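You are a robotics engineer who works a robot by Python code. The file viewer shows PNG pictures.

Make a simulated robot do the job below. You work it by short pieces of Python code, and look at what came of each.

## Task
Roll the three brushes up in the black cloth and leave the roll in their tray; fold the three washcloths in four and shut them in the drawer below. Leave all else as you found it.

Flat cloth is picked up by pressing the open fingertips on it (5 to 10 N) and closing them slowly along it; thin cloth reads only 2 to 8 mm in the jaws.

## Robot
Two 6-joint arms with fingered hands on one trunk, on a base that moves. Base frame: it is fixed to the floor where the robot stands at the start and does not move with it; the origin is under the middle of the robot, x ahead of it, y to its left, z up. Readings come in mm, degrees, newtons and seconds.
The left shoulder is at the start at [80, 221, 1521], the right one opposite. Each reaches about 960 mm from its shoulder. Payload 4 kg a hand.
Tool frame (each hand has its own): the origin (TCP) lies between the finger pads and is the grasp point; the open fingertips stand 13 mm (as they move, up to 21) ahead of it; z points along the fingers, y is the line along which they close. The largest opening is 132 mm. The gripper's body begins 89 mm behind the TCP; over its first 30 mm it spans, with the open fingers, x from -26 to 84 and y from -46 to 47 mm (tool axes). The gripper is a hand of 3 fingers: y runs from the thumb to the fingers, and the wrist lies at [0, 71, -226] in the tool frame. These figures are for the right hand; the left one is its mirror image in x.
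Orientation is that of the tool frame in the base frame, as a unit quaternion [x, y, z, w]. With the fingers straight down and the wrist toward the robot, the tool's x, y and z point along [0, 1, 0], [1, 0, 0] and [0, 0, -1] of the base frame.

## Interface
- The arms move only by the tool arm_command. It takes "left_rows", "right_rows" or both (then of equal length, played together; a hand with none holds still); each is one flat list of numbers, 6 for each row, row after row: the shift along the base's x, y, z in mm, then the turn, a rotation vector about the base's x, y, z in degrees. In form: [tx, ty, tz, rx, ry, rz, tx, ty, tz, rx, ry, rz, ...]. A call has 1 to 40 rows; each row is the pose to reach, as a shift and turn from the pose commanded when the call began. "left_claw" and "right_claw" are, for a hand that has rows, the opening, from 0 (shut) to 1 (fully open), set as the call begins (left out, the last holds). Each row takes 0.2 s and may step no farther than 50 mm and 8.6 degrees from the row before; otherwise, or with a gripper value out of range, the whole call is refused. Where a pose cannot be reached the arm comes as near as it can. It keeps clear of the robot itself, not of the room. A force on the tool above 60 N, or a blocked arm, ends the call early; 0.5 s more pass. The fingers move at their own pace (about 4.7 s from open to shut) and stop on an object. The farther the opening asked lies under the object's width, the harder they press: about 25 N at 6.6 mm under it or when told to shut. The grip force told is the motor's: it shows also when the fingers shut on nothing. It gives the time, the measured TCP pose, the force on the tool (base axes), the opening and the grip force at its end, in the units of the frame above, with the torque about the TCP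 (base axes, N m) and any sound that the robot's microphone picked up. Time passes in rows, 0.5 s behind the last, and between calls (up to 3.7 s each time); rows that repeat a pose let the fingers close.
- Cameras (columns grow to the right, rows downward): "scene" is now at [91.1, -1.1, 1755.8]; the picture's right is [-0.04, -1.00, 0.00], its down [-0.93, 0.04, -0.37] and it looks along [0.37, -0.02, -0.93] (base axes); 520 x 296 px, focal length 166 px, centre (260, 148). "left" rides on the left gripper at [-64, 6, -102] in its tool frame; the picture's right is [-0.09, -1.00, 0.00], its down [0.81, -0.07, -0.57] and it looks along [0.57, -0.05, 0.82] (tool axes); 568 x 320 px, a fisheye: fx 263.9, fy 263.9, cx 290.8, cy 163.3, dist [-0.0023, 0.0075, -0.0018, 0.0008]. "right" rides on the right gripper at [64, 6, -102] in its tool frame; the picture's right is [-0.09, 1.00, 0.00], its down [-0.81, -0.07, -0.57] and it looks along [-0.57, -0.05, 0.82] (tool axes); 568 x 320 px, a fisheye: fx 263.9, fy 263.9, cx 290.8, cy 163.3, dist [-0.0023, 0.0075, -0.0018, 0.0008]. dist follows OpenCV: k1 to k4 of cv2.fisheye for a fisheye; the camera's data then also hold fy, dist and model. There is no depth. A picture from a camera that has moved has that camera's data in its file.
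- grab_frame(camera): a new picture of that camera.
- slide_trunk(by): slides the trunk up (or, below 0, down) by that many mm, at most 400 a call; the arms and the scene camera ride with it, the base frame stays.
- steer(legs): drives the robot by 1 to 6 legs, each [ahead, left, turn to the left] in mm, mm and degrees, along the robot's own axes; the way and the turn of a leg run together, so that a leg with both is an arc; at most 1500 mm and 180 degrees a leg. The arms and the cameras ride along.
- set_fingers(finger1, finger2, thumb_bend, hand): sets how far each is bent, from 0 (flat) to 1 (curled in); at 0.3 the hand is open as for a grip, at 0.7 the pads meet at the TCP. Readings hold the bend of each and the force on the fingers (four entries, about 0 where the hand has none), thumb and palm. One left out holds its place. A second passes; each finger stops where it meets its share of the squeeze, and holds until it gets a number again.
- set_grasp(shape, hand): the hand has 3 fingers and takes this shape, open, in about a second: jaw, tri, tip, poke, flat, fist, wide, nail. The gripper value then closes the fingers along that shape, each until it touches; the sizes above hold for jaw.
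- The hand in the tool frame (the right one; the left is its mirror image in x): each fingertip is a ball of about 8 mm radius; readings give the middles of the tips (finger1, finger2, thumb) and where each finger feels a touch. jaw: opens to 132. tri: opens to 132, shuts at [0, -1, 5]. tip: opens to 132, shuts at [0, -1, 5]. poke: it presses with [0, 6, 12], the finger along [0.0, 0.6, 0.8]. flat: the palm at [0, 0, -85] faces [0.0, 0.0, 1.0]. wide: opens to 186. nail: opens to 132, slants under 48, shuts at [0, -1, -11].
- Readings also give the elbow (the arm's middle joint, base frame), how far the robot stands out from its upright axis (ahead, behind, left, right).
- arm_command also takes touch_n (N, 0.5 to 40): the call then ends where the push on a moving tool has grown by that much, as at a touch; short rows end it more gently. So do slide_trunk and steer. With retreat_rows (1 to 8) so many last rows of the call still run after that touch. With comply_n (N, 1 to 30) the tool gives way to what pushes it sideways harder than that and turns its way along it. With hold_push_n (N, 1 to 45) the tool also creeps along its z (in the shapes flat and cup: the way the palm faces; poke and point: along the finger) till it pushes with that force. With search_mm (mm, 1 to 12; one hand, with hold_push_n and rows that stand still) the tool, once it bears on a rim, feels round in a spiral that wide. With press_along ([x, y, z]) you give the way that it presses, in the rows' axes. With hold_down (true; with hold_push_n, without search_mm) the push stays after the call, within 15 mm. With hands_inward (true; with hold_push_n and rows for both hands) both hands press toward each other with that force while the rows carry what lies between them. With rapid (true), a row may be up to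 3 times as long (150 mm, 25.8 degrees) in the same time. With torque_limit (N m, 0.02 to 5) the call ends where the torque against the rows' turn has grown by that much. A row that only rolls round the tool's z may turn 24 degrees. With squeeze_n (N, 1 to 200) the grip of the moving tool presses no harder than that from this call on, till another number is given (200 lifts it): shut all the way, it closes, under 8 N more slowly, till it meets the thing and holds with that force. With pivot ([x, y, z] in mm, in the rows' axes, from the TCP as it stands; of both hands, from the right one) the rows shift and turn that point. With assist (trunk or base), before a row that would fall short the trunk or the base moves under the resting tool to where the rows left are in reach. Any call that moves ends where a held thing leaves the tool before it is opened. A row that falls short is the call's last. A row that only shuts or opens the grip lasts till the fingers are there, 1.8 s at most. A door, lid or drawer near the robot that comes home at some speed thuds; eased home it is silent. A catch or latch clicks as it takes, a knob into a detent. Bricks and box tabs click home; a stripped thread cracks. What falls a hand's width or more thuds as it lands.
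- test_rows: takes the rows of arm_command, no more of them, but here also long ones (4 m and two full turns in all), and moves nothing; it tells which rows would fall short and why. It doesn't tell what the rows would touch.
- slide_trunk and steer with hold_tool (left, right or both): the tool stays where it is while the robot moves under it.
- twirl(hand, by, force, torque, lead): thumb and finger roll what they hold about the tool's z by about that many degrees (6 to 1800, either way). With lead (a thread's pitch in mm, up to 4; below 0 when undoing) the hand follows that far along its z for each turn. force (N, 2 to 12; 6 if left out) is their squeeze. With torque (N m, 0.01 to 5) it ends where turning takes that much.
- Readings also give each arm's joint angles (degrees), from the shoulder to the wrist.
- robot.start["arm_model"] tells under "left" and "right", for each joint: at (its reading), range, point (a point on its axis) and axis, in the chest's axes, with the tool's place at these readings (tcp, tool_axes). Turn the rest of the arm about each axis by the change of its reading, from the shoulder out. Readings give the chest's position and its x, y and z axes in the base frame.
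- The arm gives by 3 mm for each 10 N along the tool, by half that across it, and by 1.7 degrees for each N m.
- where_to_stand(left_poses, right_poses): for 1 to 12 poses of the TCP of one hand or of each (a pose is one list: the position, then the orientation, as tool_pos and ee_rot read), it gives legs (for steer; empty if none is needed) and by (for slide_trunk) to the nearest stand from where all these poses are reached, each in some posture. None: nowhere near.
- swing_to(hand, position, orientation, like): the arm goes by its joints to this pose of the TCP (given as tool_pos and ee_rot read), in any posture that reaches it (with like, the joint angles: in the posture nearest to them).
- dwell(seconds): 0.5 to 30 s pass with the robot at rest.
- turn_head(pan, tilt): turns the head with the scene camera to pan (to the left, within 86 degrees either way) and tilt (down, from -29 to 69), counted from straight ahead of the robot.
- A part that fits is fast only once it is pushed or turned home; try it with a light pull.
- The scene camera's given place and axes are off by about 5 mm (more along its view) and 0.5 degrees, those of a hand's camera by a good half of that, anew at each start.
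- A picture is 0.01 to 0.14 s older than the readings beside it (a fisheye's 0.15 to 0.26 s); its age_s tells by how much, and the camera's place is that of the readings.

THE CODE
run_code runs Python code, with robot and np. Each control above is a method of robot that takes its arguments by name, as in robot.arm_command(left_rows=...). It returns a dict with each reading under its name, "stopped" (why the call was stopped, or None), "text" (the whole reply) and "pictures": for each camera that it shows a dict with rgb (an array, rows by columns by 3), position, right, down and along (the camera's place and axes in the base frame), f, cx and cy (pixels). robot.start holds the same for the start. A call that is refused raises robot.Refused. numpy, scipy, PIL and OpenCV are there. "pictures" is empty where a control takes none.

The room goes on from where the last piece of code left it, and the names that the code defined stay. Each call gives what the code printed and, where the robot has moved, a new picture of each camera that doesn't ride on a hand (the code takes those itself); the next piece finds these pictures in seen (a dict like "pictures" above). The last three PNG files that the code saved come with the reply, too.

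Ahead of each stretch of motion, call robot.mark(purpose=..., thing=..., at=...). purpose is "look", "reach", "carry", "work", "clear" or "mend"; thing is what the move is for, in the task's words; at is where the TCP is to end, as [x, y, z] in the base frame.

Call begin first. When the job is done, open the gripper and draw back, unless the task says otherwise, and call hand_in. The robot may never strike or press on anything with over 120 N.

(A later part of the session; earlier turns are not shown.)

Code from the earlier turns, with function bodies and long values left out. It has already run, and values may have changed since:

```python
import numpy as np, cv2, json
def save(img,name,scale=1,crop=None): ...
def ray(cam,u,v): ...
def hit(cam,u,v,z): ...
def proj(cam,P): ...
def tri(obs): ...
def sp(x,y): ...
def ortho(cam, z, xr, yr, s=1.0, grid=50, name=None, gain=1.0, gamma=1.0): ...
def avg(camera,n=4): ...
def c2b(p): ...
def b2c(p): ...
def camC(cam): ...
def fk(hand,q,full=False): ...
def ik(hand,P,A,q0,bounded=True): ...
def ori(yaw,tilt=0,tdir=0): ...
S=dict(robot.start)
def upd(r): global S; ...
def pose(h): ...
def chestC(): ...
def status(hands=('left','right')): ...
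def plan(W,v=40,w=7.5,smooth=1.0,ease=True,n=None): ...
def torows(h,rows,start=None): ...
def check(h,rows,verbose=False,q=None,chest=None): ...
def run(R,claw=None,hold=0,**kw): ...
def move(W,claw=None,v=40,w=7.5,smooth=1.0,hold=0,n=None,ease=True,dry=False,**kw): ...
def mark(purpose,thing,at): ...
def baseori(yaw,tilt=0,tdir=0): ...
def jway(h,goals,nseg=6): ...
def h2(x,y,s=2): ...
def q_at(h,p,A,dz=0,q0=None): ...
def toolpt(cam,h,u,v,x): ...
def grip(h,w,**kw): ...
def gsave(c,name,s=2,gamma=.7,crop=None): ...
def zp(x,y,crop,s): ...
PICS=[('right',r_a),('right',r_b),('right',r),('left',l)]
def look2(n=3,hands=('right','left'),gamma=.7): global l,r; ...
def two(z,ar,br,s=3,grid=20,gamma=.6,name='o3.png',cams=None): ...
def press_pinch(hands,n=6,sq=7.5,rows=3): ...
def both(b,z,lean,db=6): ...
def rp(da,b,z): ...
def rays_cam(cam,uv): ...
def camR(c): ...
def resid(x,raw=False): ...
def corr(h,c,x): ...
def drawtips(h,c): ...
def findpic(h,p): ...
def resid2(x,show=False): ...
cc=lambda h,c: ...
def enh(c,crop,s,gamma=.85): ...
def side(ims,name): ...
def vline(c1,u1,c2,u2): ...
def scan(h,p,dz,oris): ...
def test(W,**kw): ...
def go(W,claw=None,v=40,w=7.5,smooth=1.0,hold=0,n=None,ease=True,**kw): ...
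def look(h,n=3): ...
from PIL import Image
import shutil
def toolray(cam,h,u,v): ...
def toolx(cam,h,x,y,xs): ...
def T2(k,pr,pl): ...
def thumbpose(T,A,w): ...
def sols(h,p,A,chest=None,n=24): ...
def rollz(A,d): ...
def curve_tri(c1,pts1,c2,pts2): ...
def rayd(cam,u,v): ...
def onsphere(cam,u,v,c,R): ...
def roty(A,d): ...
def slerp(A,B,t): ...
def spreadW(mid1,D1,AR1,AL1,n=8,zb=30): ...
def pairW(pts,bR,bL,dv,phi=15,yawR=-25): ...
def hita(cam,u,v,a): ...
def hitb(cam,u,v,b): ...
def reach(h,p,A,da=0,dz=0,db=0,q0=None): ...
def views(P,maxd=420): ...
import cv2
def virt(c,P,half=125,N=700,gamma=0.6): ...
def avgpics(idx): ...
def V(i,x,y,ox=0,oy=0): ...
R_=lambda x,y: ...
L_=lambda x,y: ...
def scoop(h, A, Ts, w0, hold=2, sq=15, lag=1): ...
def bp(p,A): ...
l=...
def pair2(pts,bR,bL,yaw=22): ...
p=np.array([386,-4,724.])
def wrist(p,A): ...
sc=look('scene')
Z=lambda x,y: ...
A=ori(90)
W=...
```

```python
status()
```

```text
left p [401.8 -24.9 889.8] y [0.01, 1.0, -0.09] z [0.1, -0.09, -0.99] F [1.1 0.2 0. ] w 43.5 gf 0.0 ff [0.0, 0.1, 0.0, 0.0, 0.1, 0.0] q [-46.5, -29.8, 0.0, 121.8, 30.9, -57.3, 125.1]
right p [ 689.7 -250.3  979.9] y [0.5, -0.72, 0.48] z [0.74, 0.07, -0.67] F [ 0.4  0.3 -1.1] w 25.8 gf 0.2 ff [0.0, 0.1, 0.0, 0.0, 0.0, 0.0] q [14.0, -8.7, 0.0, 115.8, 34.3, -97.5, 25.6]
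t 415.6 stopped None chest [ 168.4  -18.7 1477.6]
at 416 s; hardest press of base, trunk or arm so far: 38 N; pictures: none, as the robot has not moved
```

```python
sc=look('scene',4)
Image.fromarray(enh(sc,(0,0,520,296),3,0.8)).save('s.png')
ortho(sc,850,(700,1050),(50,450),2.2,50,'o.png',gamma=0.7)
PB=np.array([940,270,860.])
for v in views(PB,520): print(v)
print(S.keys())
print(S.get('head'), [ (k,S[k]) for k in S if 'stand' in k or 'base' in k or 'head' in k])
```

```text
(44, 'right', 474, array([ 740.,  -76., 1115.]), 78, 93)
(45, 'left', 335, array([ 737.,  200., 1117.]), 228, 43)
(46, 'right', 434, array([ 804.,  -77., 1081.]), 53, 123)
(47, 'left', 272, array([ 801.,  200., 1083.]), 213, 71)
(48, 'right', 358, array([ 920.,  -52., 1015.]), 70, 30)
(49, 'left', 299, array([ 750.,  297., 1089.]), 146, 42)
(50, 'right', 336, array([940., -45., 979.]), 41, 56)
(51, 'right', 329, array([950., -35., 983.]), 40, 68)
(52, 'right', 520, array([ 785.,    0., 1276.]), 126, 97)
(53, 'left', 462, array([ 584.,  213., 1150.]), 151, 107)
(55, 'left', 462, array([ 584.,  213., 1150.]), 151, 107)
(57, 'left', 462, array([ 584.,  213., 1150.]), 151, 107)
(59, 'left', 462, array([ 584.,  213., 1150.]), 151, 107)
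(61, 'left', 462, array([ 584.,  213., 1150.]), 151, 107)
(63, 'left', 462, array([ 584.,  213., 1150.]), 151, 107)
(65, 'left', 452, array([ 714.,   13., 1155.]), 243, 38)
(66, 'left', 378, array([ 764.,   54., 1115.]), 238, 46)
(68, 'left', 378, array([ 764.,   54., 1115.]), 238, 46)
(69, 'left', 365, array([ 768.,   74., 1115.]), 246, 54)
(71, 'left', 365, array([ 768.,   74., 1115.]), 246, 54)
(73, 'left', 500, array([ 660.,   34., 1200.]), 216, 146)
(75, 'left', 470, array([ 695.,   72., 1209.]), 173, 263)
(76, 'left', 443, array([ 738.,   95., 1213.]), 177, 286)
(78, 'left', 443, array([ 738.,   95., 1213.]), 177, 286)
(80, 'left', 426, array([ 739.,   98., 1194.]), 176, 261)
(82, 'left', 379, array([ 749.,   82., 1127.]), 177, 174)
(84, 'left', 379, array([ 749.,   82., 1127.]), 177, 174)
(86, 'left', 386, array([ 715.,   71., 1103.]), 181, 142)
(88, 'left', 418, array([ 689.,   58., 1117.]), 201, 89)
(89, 'left', 443, array([ 669.,   56., 1138.]), 209, 55)
(91, 'left', 443, array([ 669.,   56., 1138.]), 209, 55)
(93, 'left', 405, array([ 780.,  -16., 1098.]), 233, 19)
(95, 'left', 374, array([ 787.,   36., 1109.]), 252, 42)
(97, 'left', 374, array([ 788.,   36., 1109.]), 252, 42)
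(99, 'left', 374, array([ 788.,   36., 1109.]), 252, 42)
(101, 'left', 374, array([ 788.,   36., 1109.]), 252, 42)
(103, 'left', 374, array([ 788.,   36., 1109.]), 252, 42)
(105, 'left', 374, array([ 788.,   36., 1109.]), 252, 42)
(107, 'left', 388, array([ 768.,   23., 1105.]), 256, 30)
(108, 'left', 388, array([ 768.,   23., 1105.]), 256, 30)
(114, 'left', 358, array([ 686.,   61., 1002.]), 261, 82)
(116, 'left', 422, array([577.,  67., 930.]), 146, 69)
(118, 'left', 421, array([577.,  67., 930.]), 146, 67)
(120, 'left', 485, array([ 506.,  109., 1004.]), 169, 16)
(144, 'left', 352, array([ 744.,  103., 1100.]), 57, 121)
(146, 'left', 355, array([ 742.,  103., 1102.]), 58, 121)
(148, 'left', 355, array([ 742.,  103., 1102.]), 58, 120)
(150, 'left', 355, array([ 742.,  103., 1102.]), 58, 120)
(158, 'left', 480, array([ 738.,   41., 1230.]), 330, 224)
(164, 'left', 334, array([ 749.,   74., 1052.]), 239, 185)
(166, 'left', 395, array([617.,  70., 967.]), 122, 116)
dict_keys(['stopped', 'text', 't', 'left_tool_pos', 'left_ee_rot', 'left_force', 'left_moment', 'left_gripper_width', 'left_finger_force', 'left_shape', 'left_bend', 'left_finger forces', 'left_fingertips', 'left_joint angles', 'left_elbow', 'right_tool_pos', 'right_ee_rot', 'right_force', 'right_moment', 'right_gripper_width', 'right_finger_force', 'right_shape', 'right_bend', 'right_finger forces', 'right_fingertips', 'right_joint angles', 'right_elbow', 'trunk travel left (down, up)', 'robot x, y, heading', 'stands out', 'chest position', 'chest axes', 'head pan, tilt', 'pictures', 'arm_model', "left joints allow a turn about the tool's z of", "right joints allow a turn about the tool's z of", 'stopped in row 5 (right hand)', 'left_mean force', 'right_mean force', 'right_touch', 'stopped in row 3 (right hand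)', 'left_touch', 'stopped in row 6 (right hand)', 'left hand out of reach, approached as far as the arm can', 'the left wrist leant on something, up to 32 N', 'hardest press of base, trunk or arm so far', 'the left wrist leant on something, up to 38 N'])
None [('robot x, y, heading', [164.0, 35.3, 18.5]), ('stands out', [550.0, 290.0, 410.0, 360.0]), ('head pan, tilt', [-2.3, 68.0]), ('hardest press of base, trunk or arm so far', '38 N')]
at 416 s; hardest press of base, trunk or arm so far: 38 N; pictures: s.png, o.png
```

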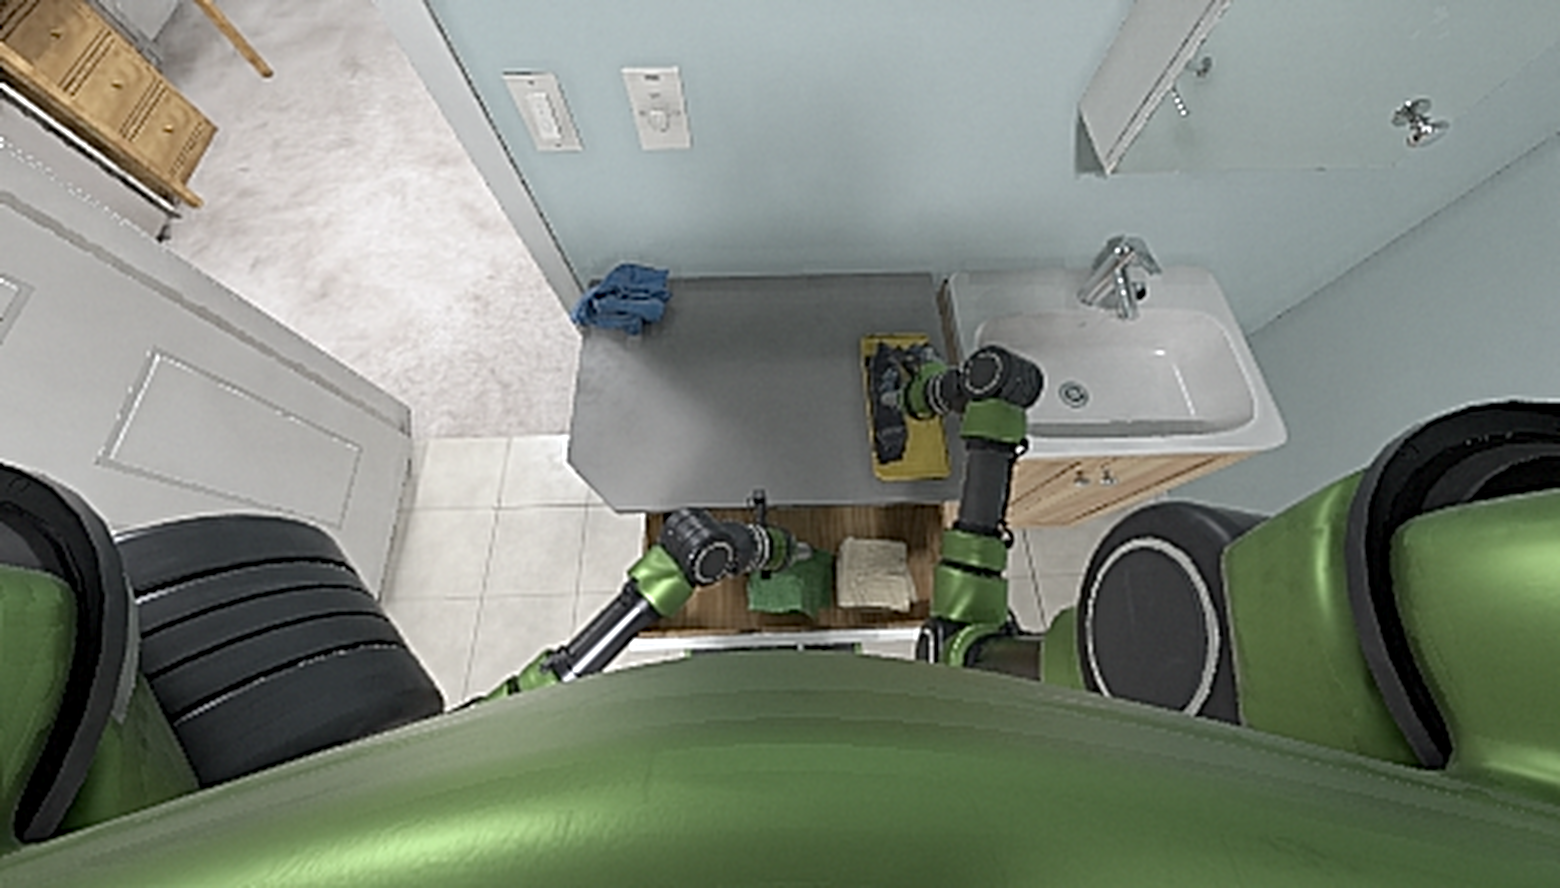

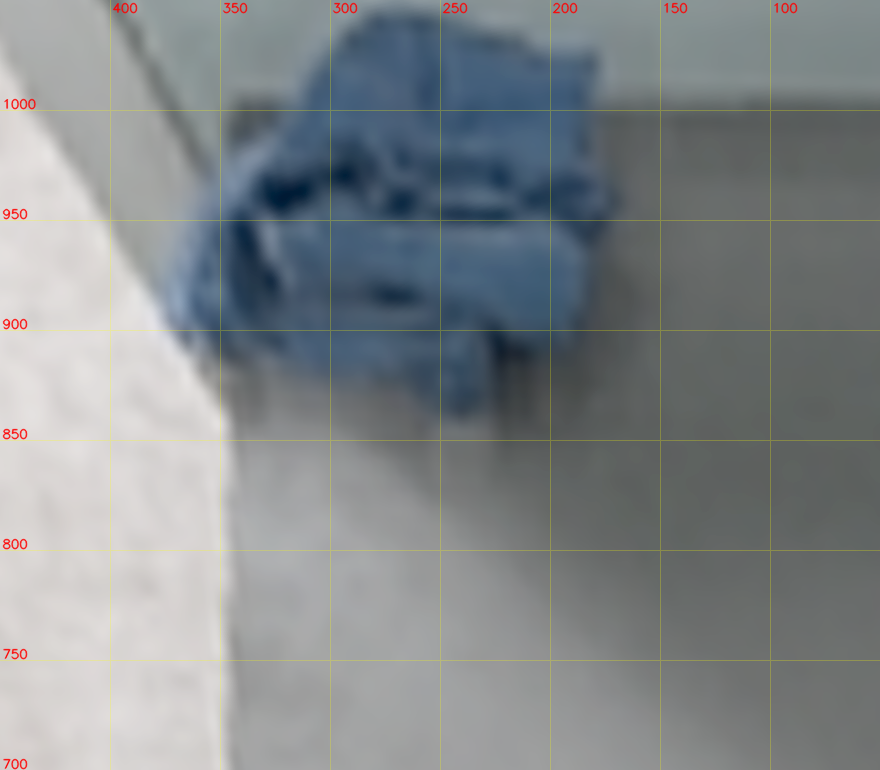

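```python
V={}
def vv(ids,name,P=PB,half=125,N=560):
    ims=[]
    for i in ids:
        im,uv=virt(PICS[i][1],np.array(P,float),half=half,N=N); V[i]=uv
        im=im.copy(); cv2.putText(im,str(i),(5,20),0,0.7,(255,0,0),2); ims.append(im)
    side(ims,name)
vv([47,49,45],'a.png'); vv([51,164,114],'b.png'); vv([148,116,101],'c.png')
```

```text
at 416 s; hardest press of base, trunk or arm so far: 38 N; pictures: a.png, b.png, c.png
```

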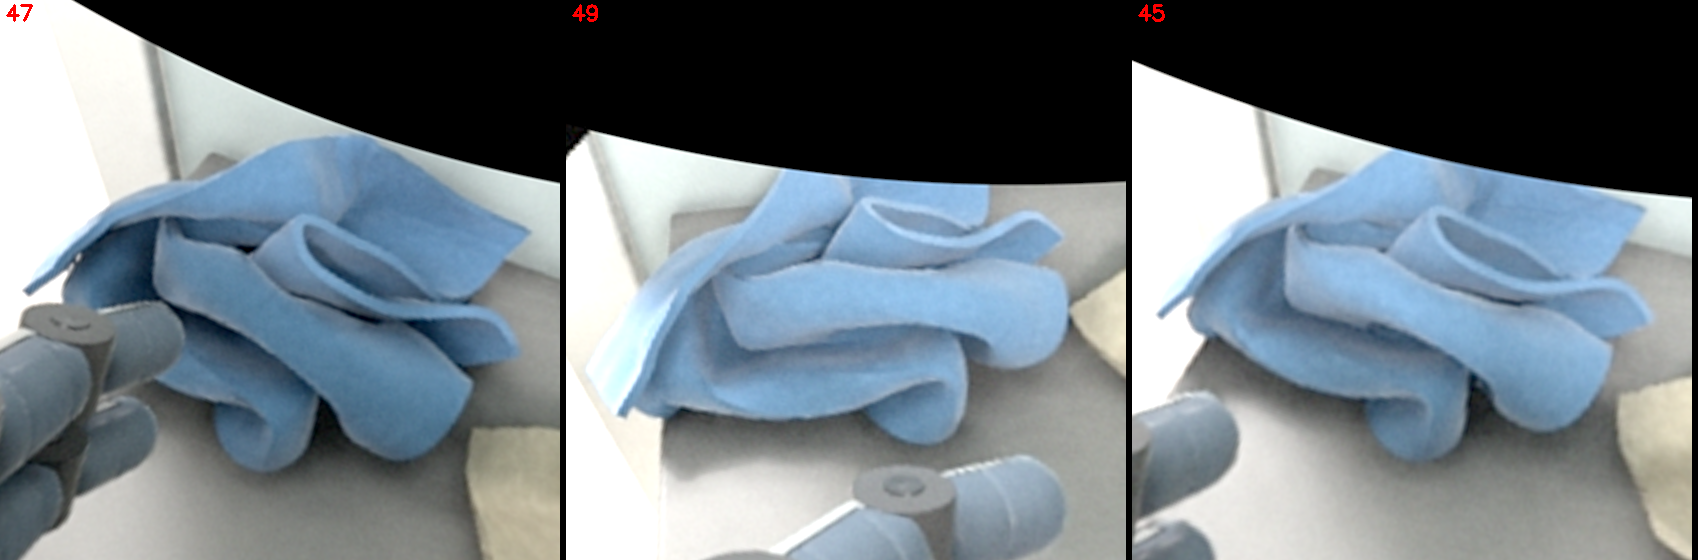

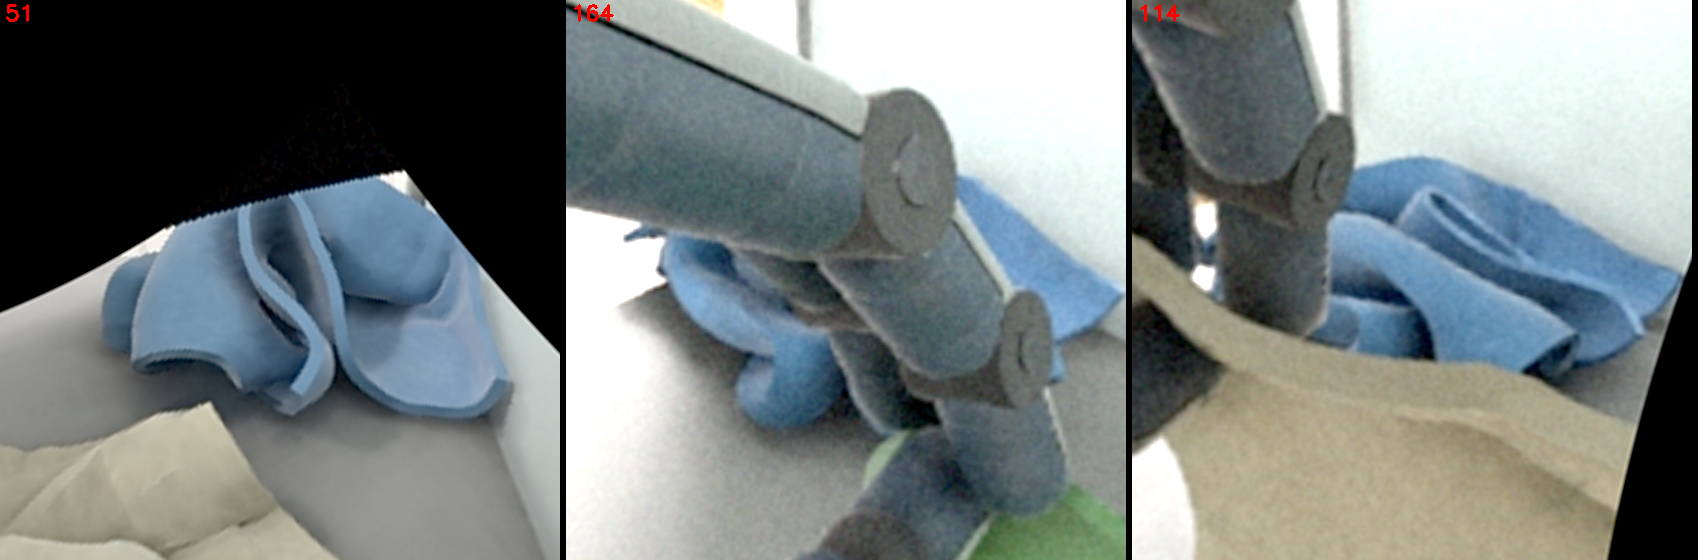

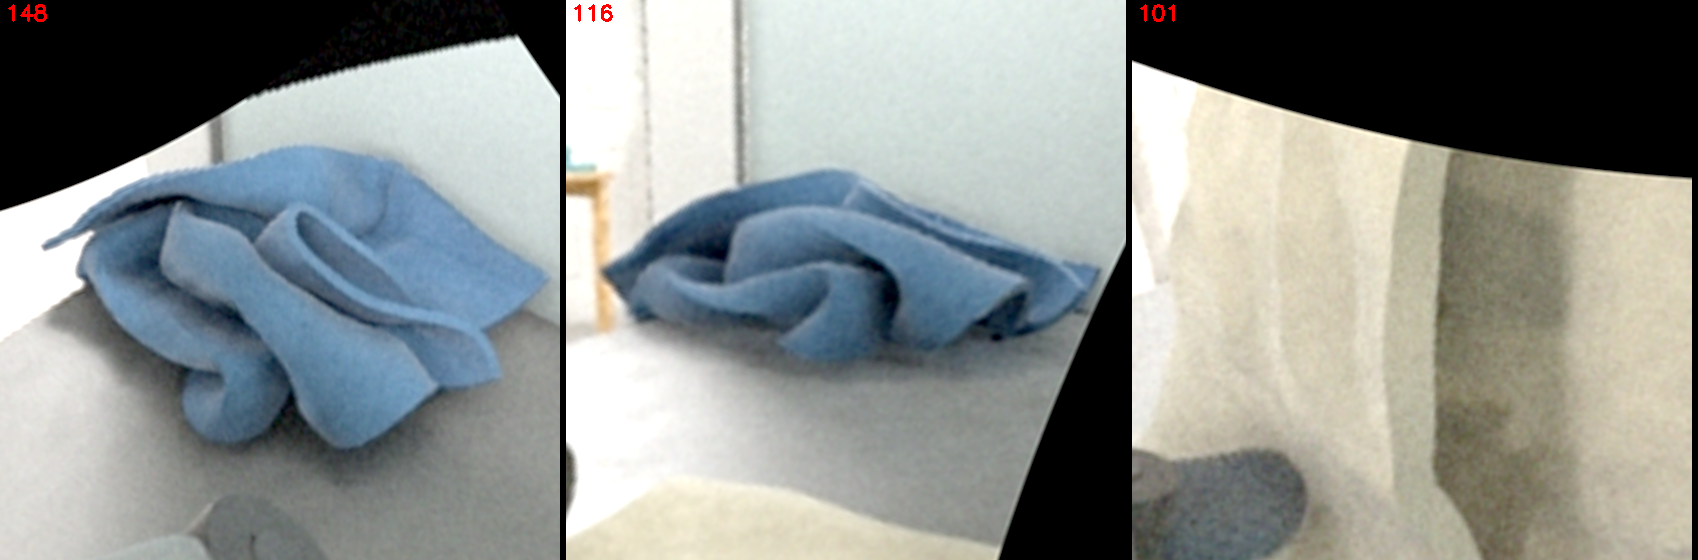

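```python
vv([47,49,148],'a.png',P=[905,350,865],half=60); vv([116,76,53],'b.png',P=[905,350,865],half=60); vv([158,82,166],'c.png',P=[905,350,865],half=60)
```

```text
at 416 s; hardest press of base, trunk or arm so far: 38 N; pictures: a.png, b.png, c.png
```

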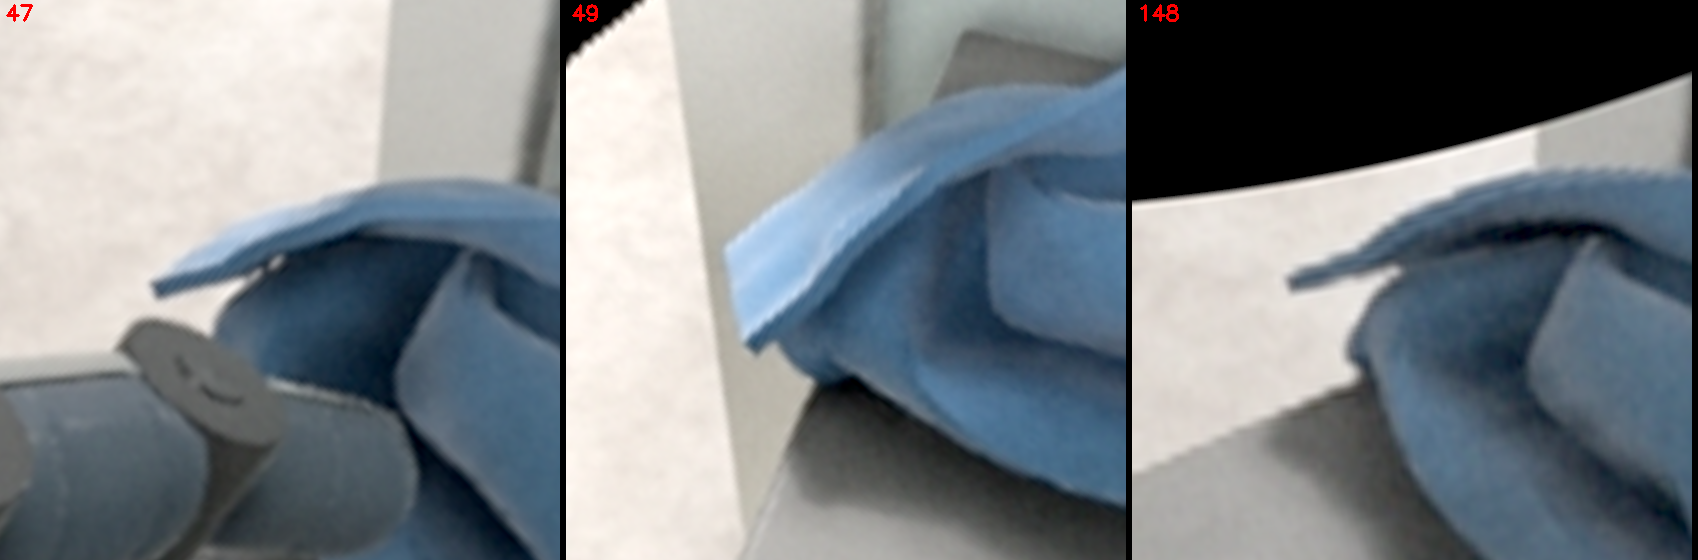

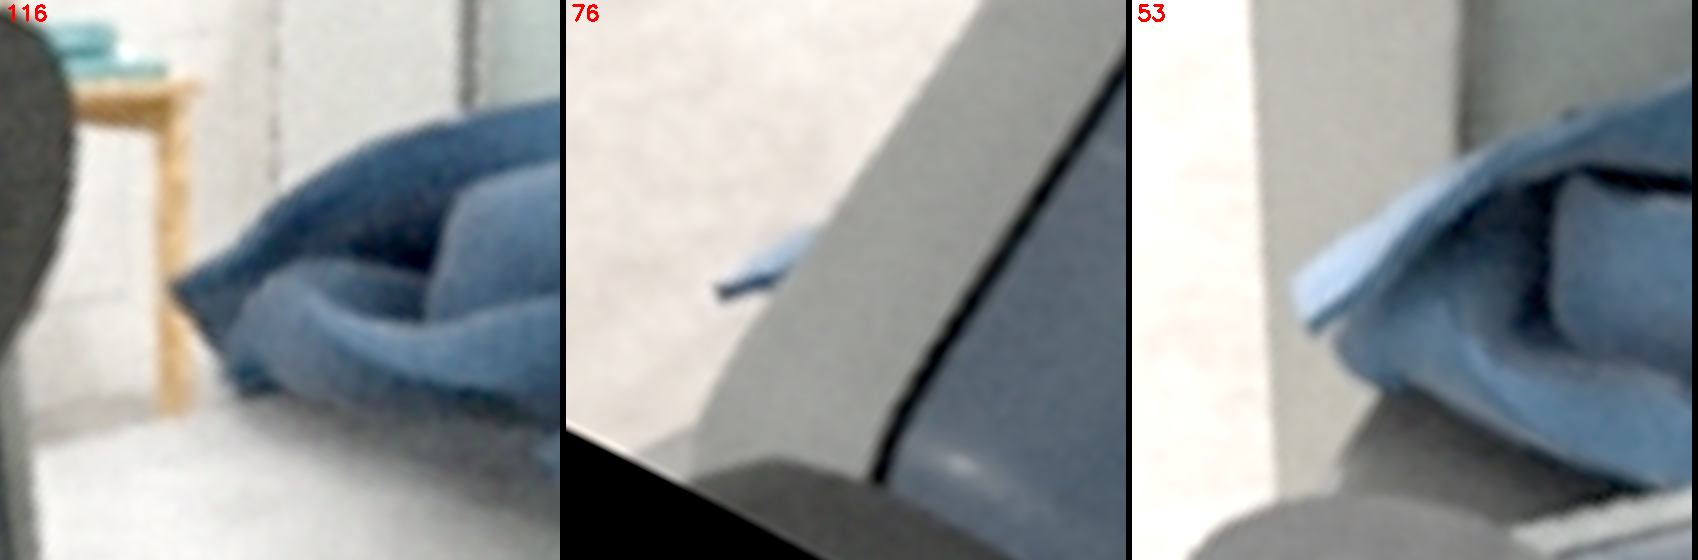

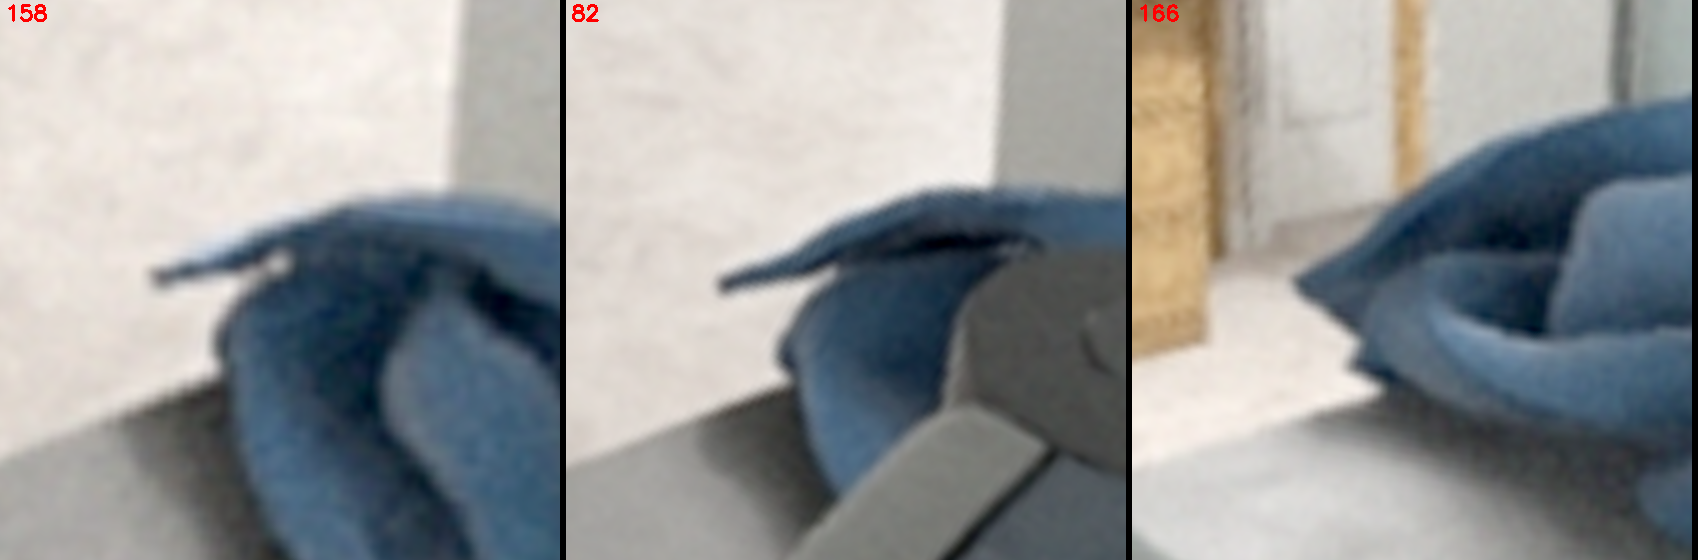

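```python
def vt(obs):
    return tri([(PICS[i][1],*V[i][int(y),int(x)]) for i,x,y in obs])
B1,res=vt([(47,157,290),(49,186,343),(148,160,283),(116,172,288),(76,154,293),(53,180,322),(158,155,275),(82,156,285),(166,165,286)])
print(B1,res)
print('second',vt([(49,162,255),(53,160,285),(158,205,245)]))
print('second b',vt([(49,162,255),(53,160,285),(116,240,385)]))
print('edge1',vt([(49,285,235),(47,275,250),(53,260,245)]))
print('edge2',vt([(49,360,180),(47,355,215),(148,340,205),(158,340,215)]))
vv([47,148,51],'a.png',P=[1000,195,860],half=60); vv([116,114,164],'b.png',P=[1000,195,860],half=60); vv([45,50,48],'c.png',P=[1000,195,860],half=60)
```

```text
[882.2 362.2 865.4] [0.4, 1.0, 0.5, 1.7, 1.7, 1.2, 1.0, 1.0, 0.7]
second (array([903.3, 377.4, 856.7]), [4.6, 0.7, 4.0])
second b (array([928.2, 387.8, 832.8]), [2.6, 2.8, 4.2])
edge1 (array([906. , 351.9, 874.2]), [3.7, 1.6, 2.9])
edge2 (array([912. , 336. , 892.8]), [1.6, 1.0, 2.3, 0.6])
at 416 s; hardest press of base, trunk or arm so far: 38 N; pictures: a.png, b.png, c.png
```

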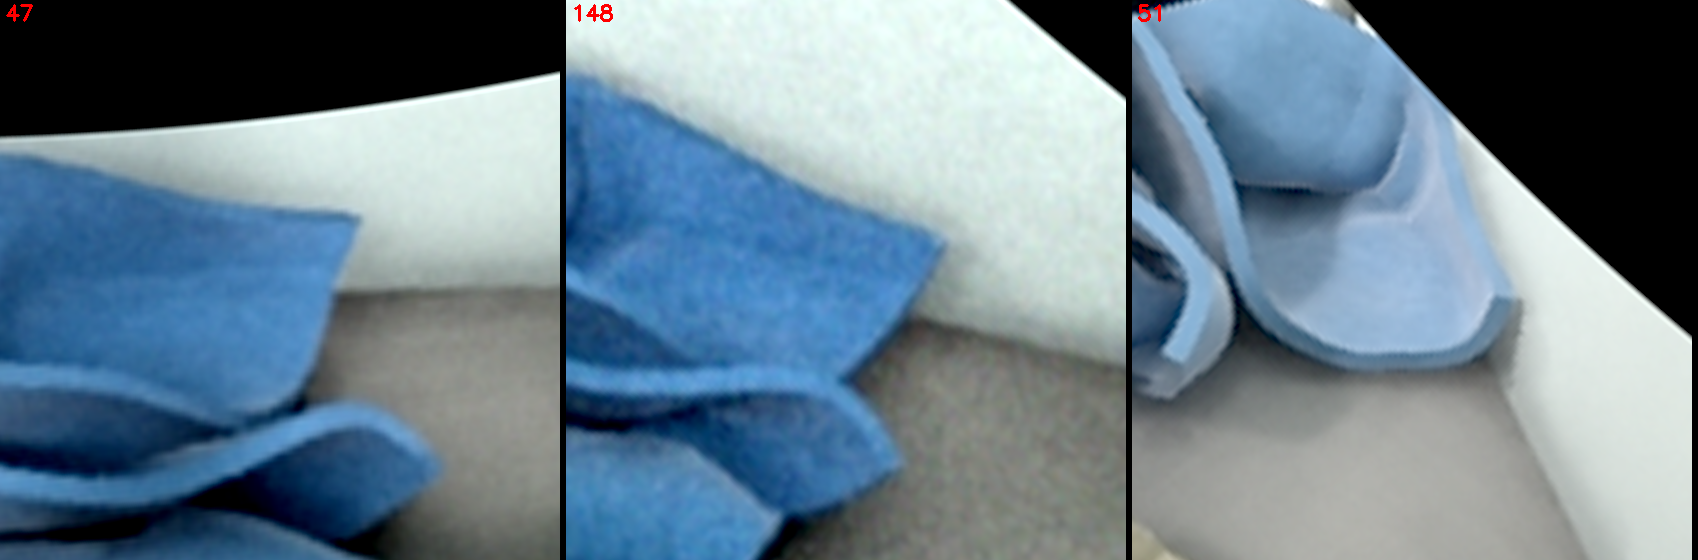

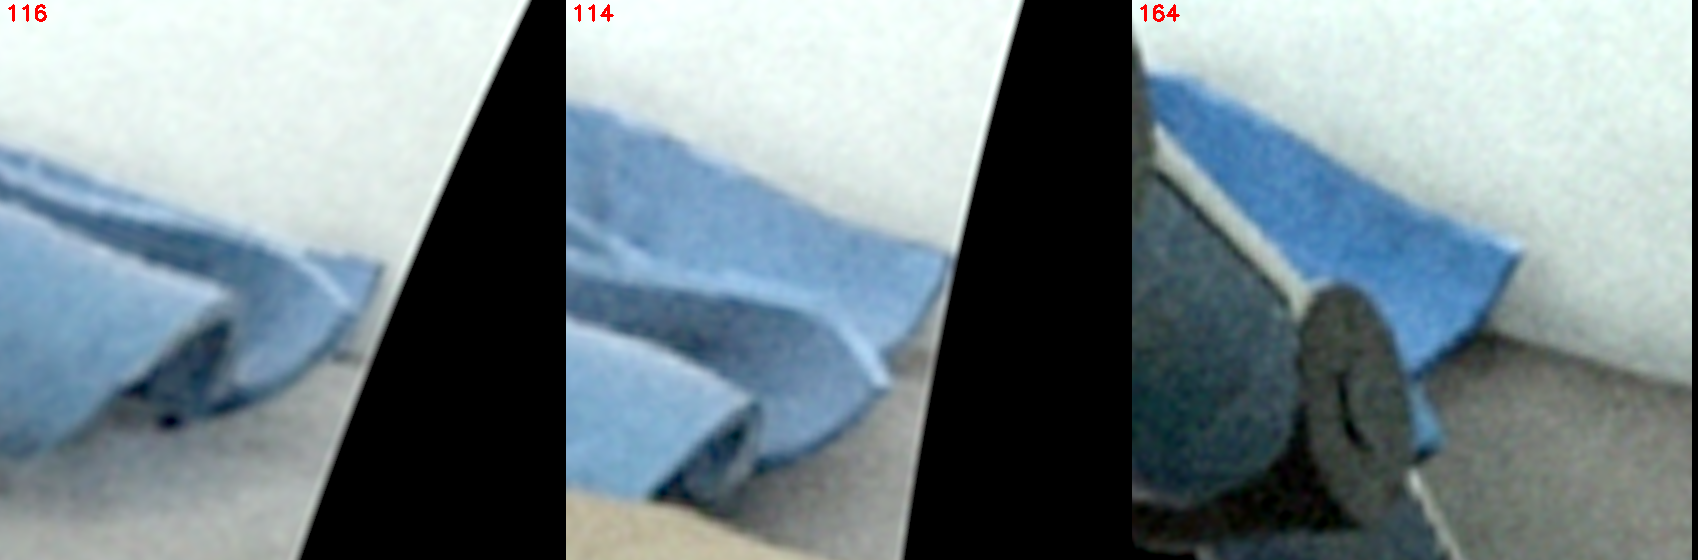

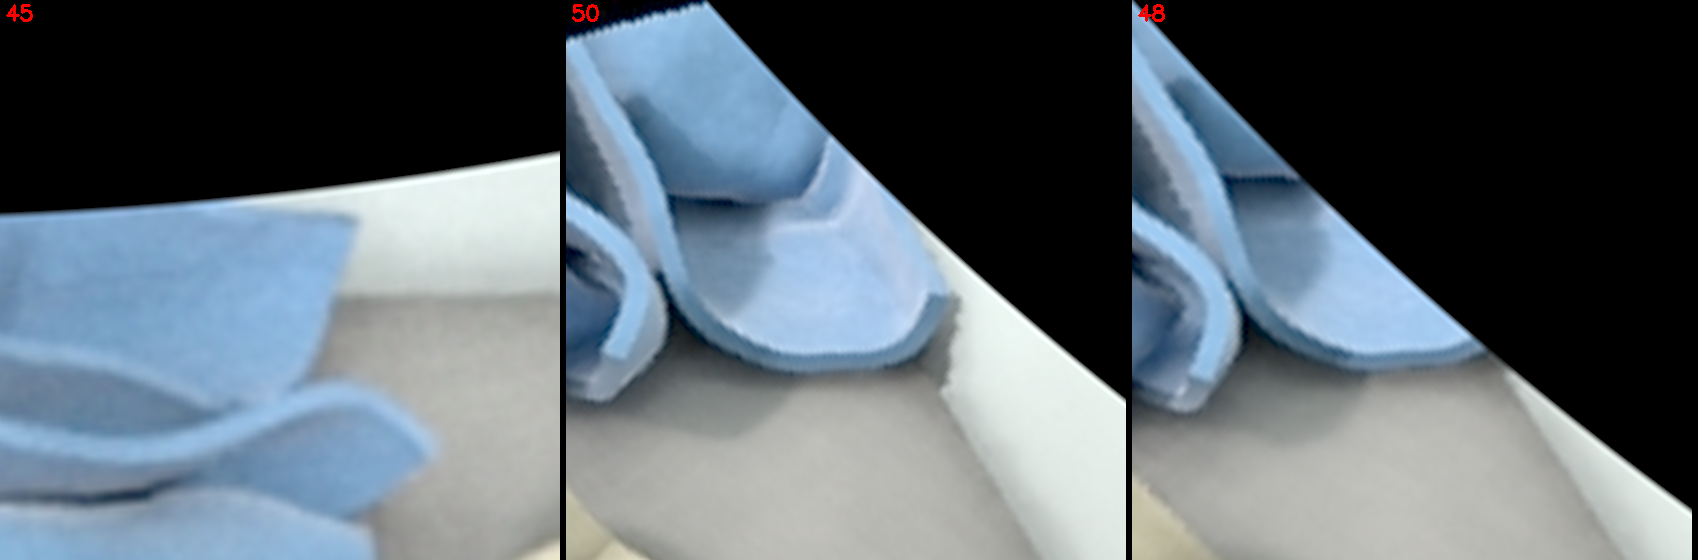

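```python
B2,res=vt([(47,357,218),(148,375,243),(51,372,298),(116,378,268),(114,383,258),(164,386,250),(45,356,220),(50,375,296)]); print('B2',B2,res)
B3,res=vt([(47,438,465),(148,334,465),(51,46,355),(116,355,310),(114,318,385),(45,433,452),(50,51,352),(48,70,372)]); print('B3',B3,res)
print(len(PICS))
ids=[i for i in range(140,len(PICS)) if PICS[i][0]=='left']
print([(i,np.round(PICS[i][1]['pose'][0]).tolist()) for i in ids])
ims=[cv2.putText(np.ascontiguousarray((255*(PICS[i][1]['rgb']/255.)**.7).astype(np.uint8)),str(i),(5,20),0,0.7,(255,0,0),2) for i in ids]
while len(ims)%3: ims.append(np.zeros_like(ims[0]))
G=np.vstack([np.hstack(ims[k:k+3]) for k in range(0,len(ims),3)])
Image.fromarray(G[:1280]).save('a.png')
if G.shape[0]>1280: Image.fromarray(G[1280:2560]).save('b.png')
```

```text
B2 [1016.   177.7  862.2] [0.2, 0.9, 0.7, 1.3, 0.5, 1.0, 0.2, 0.3]
B3 [949.3 166.2 864. ] [0.4, 0.2, 0.6, 1.4, 0.8, 1.0, 0.5, 1.3]
175
[(140, [385.0, -172.0, 723.0]), (142, [399.0, -141.0, 899.0]), (144, [762.0, 72.0, 984.0]), (146, [760.0, 72.0, 985.0]), (148, [760.0, 72.0, 985.0]), (150, [760.0, 72.0, 985.0]), (152, [895.0, -36.0, 946.0]), (153, [986.0, -110.0, 862.0]), (154, [982.0, -117.0, 861.0]), (156, [970.0, -91.0, 894.0]), (158, [820.0, 86.0, 1149.0]), (160, [659.0, 122.0, 1143.0]), (162, [659.0, 122.0, 1143.0]), (164, [814.0, 123.0, 962.0]), (166, [669.0, 123.0, 869.0]), (167, [728.0, 10.0, 950.0]), (168, [723.0, 17.0, 859.0]), (169, [714.0, 15.0, 1014.0]), (170, [384.0, -113.0, 828.0]), (171, [387.0, -5.0, 724.0]), (172, [402.0, -10.0, 900.0]), (173, [360.0, -70.0, 724.0]), (174, [402.0, -25.0, 890.0])]
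at 416 s; hardest press of base, trunk or arm so far: 38 N; pictures: a.png, b.png
```

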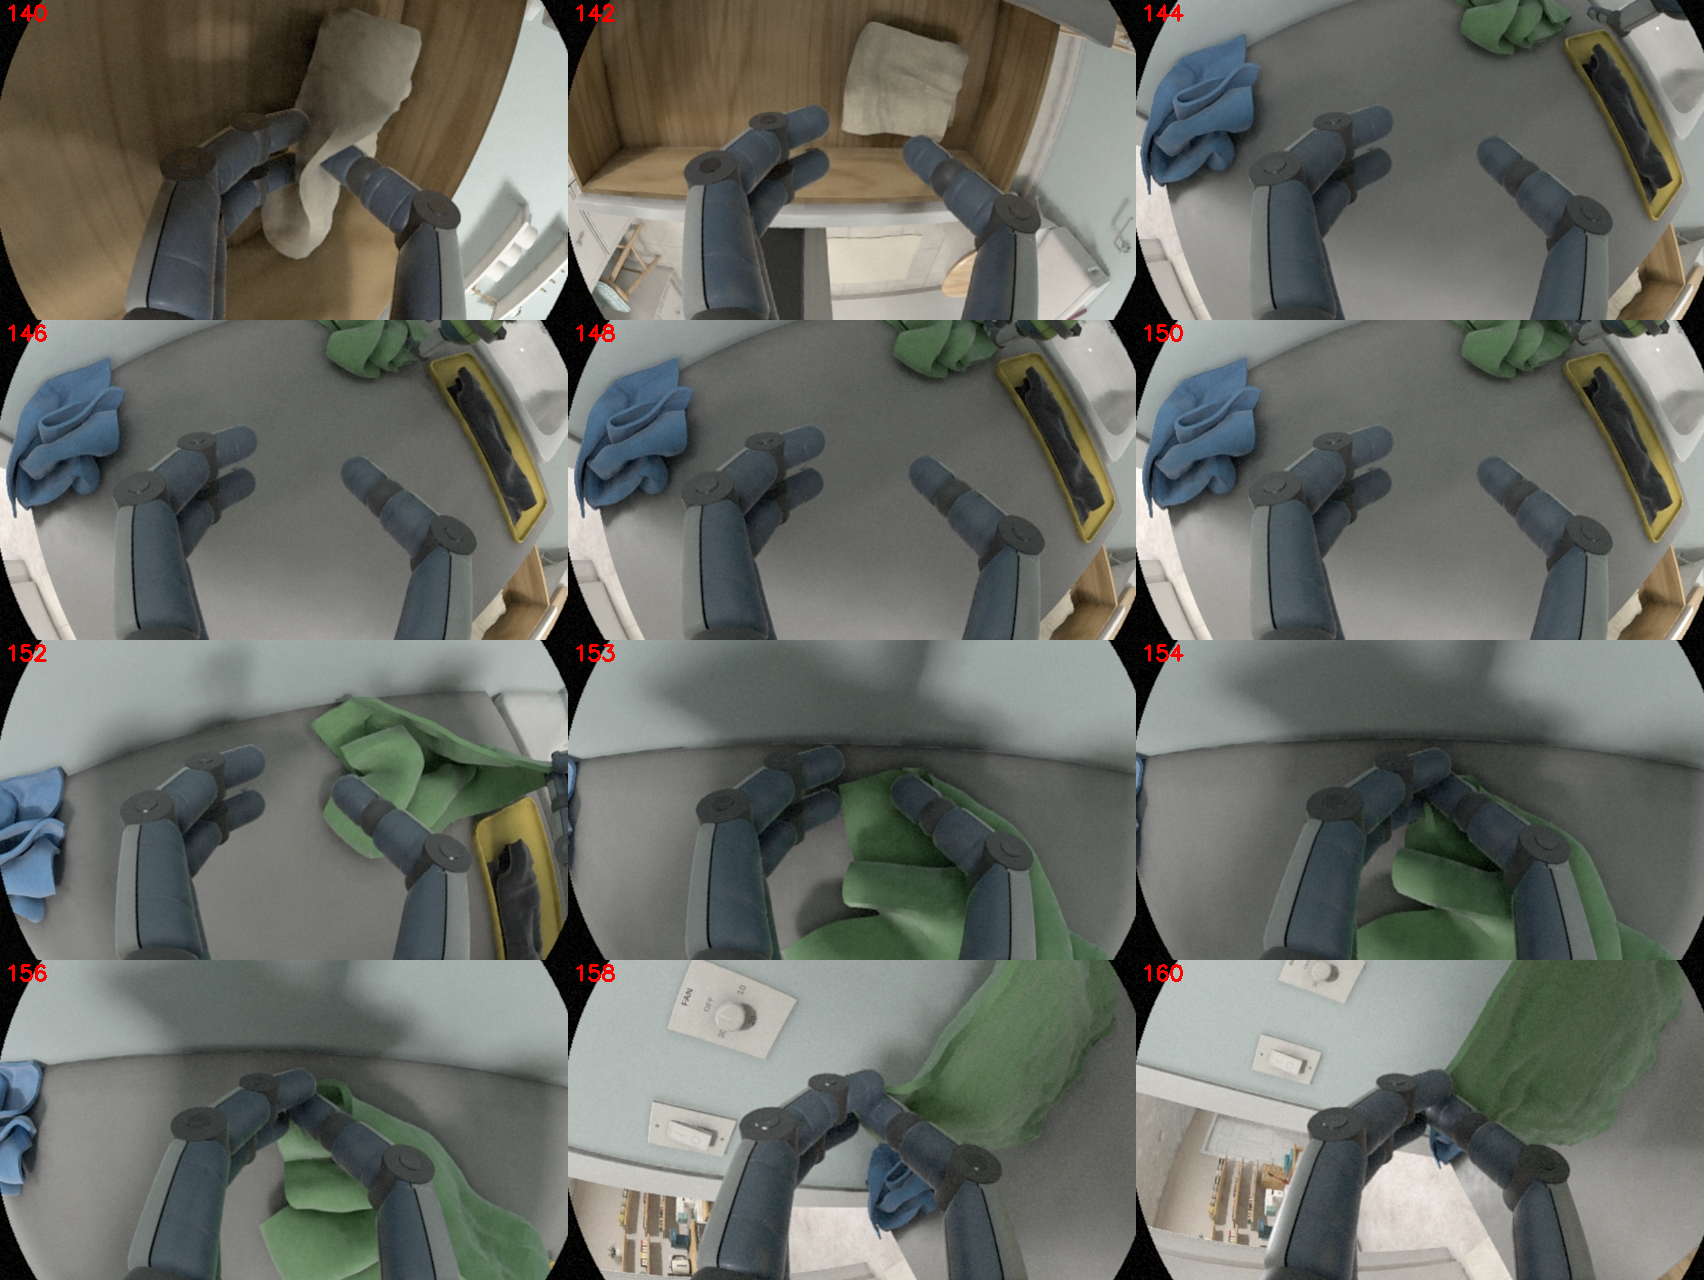

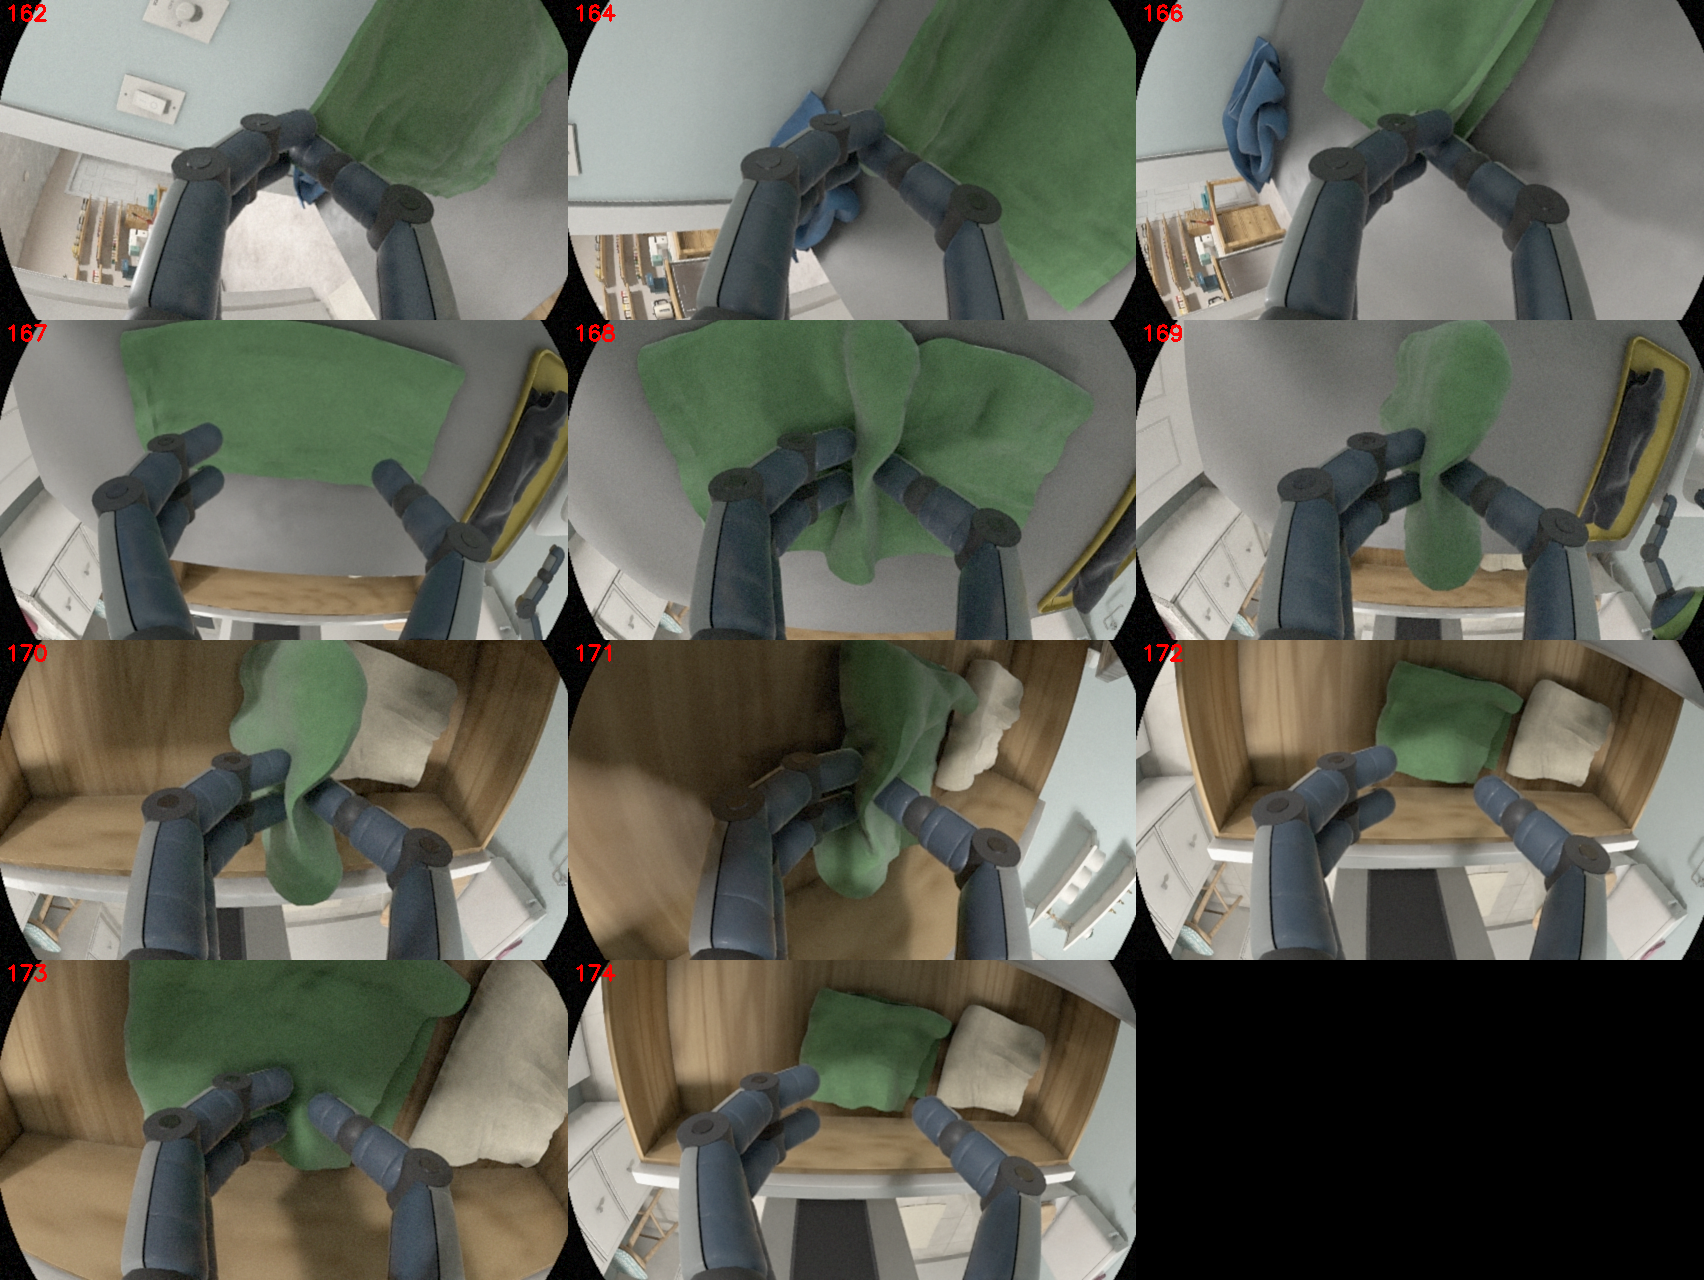

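```python
vv([47,49,51],'a.png',P=[945,180,860],half=45); vv([116,114,148],'b.png',P=[945,180,860],half=45); vv([48,46,152],'c.png',P=[945,180,860],half=45)
```

```text
at 416 s; hardest press of base, trunk or arm so far: 38 N; pictures: a.png, b.png, c.png
```

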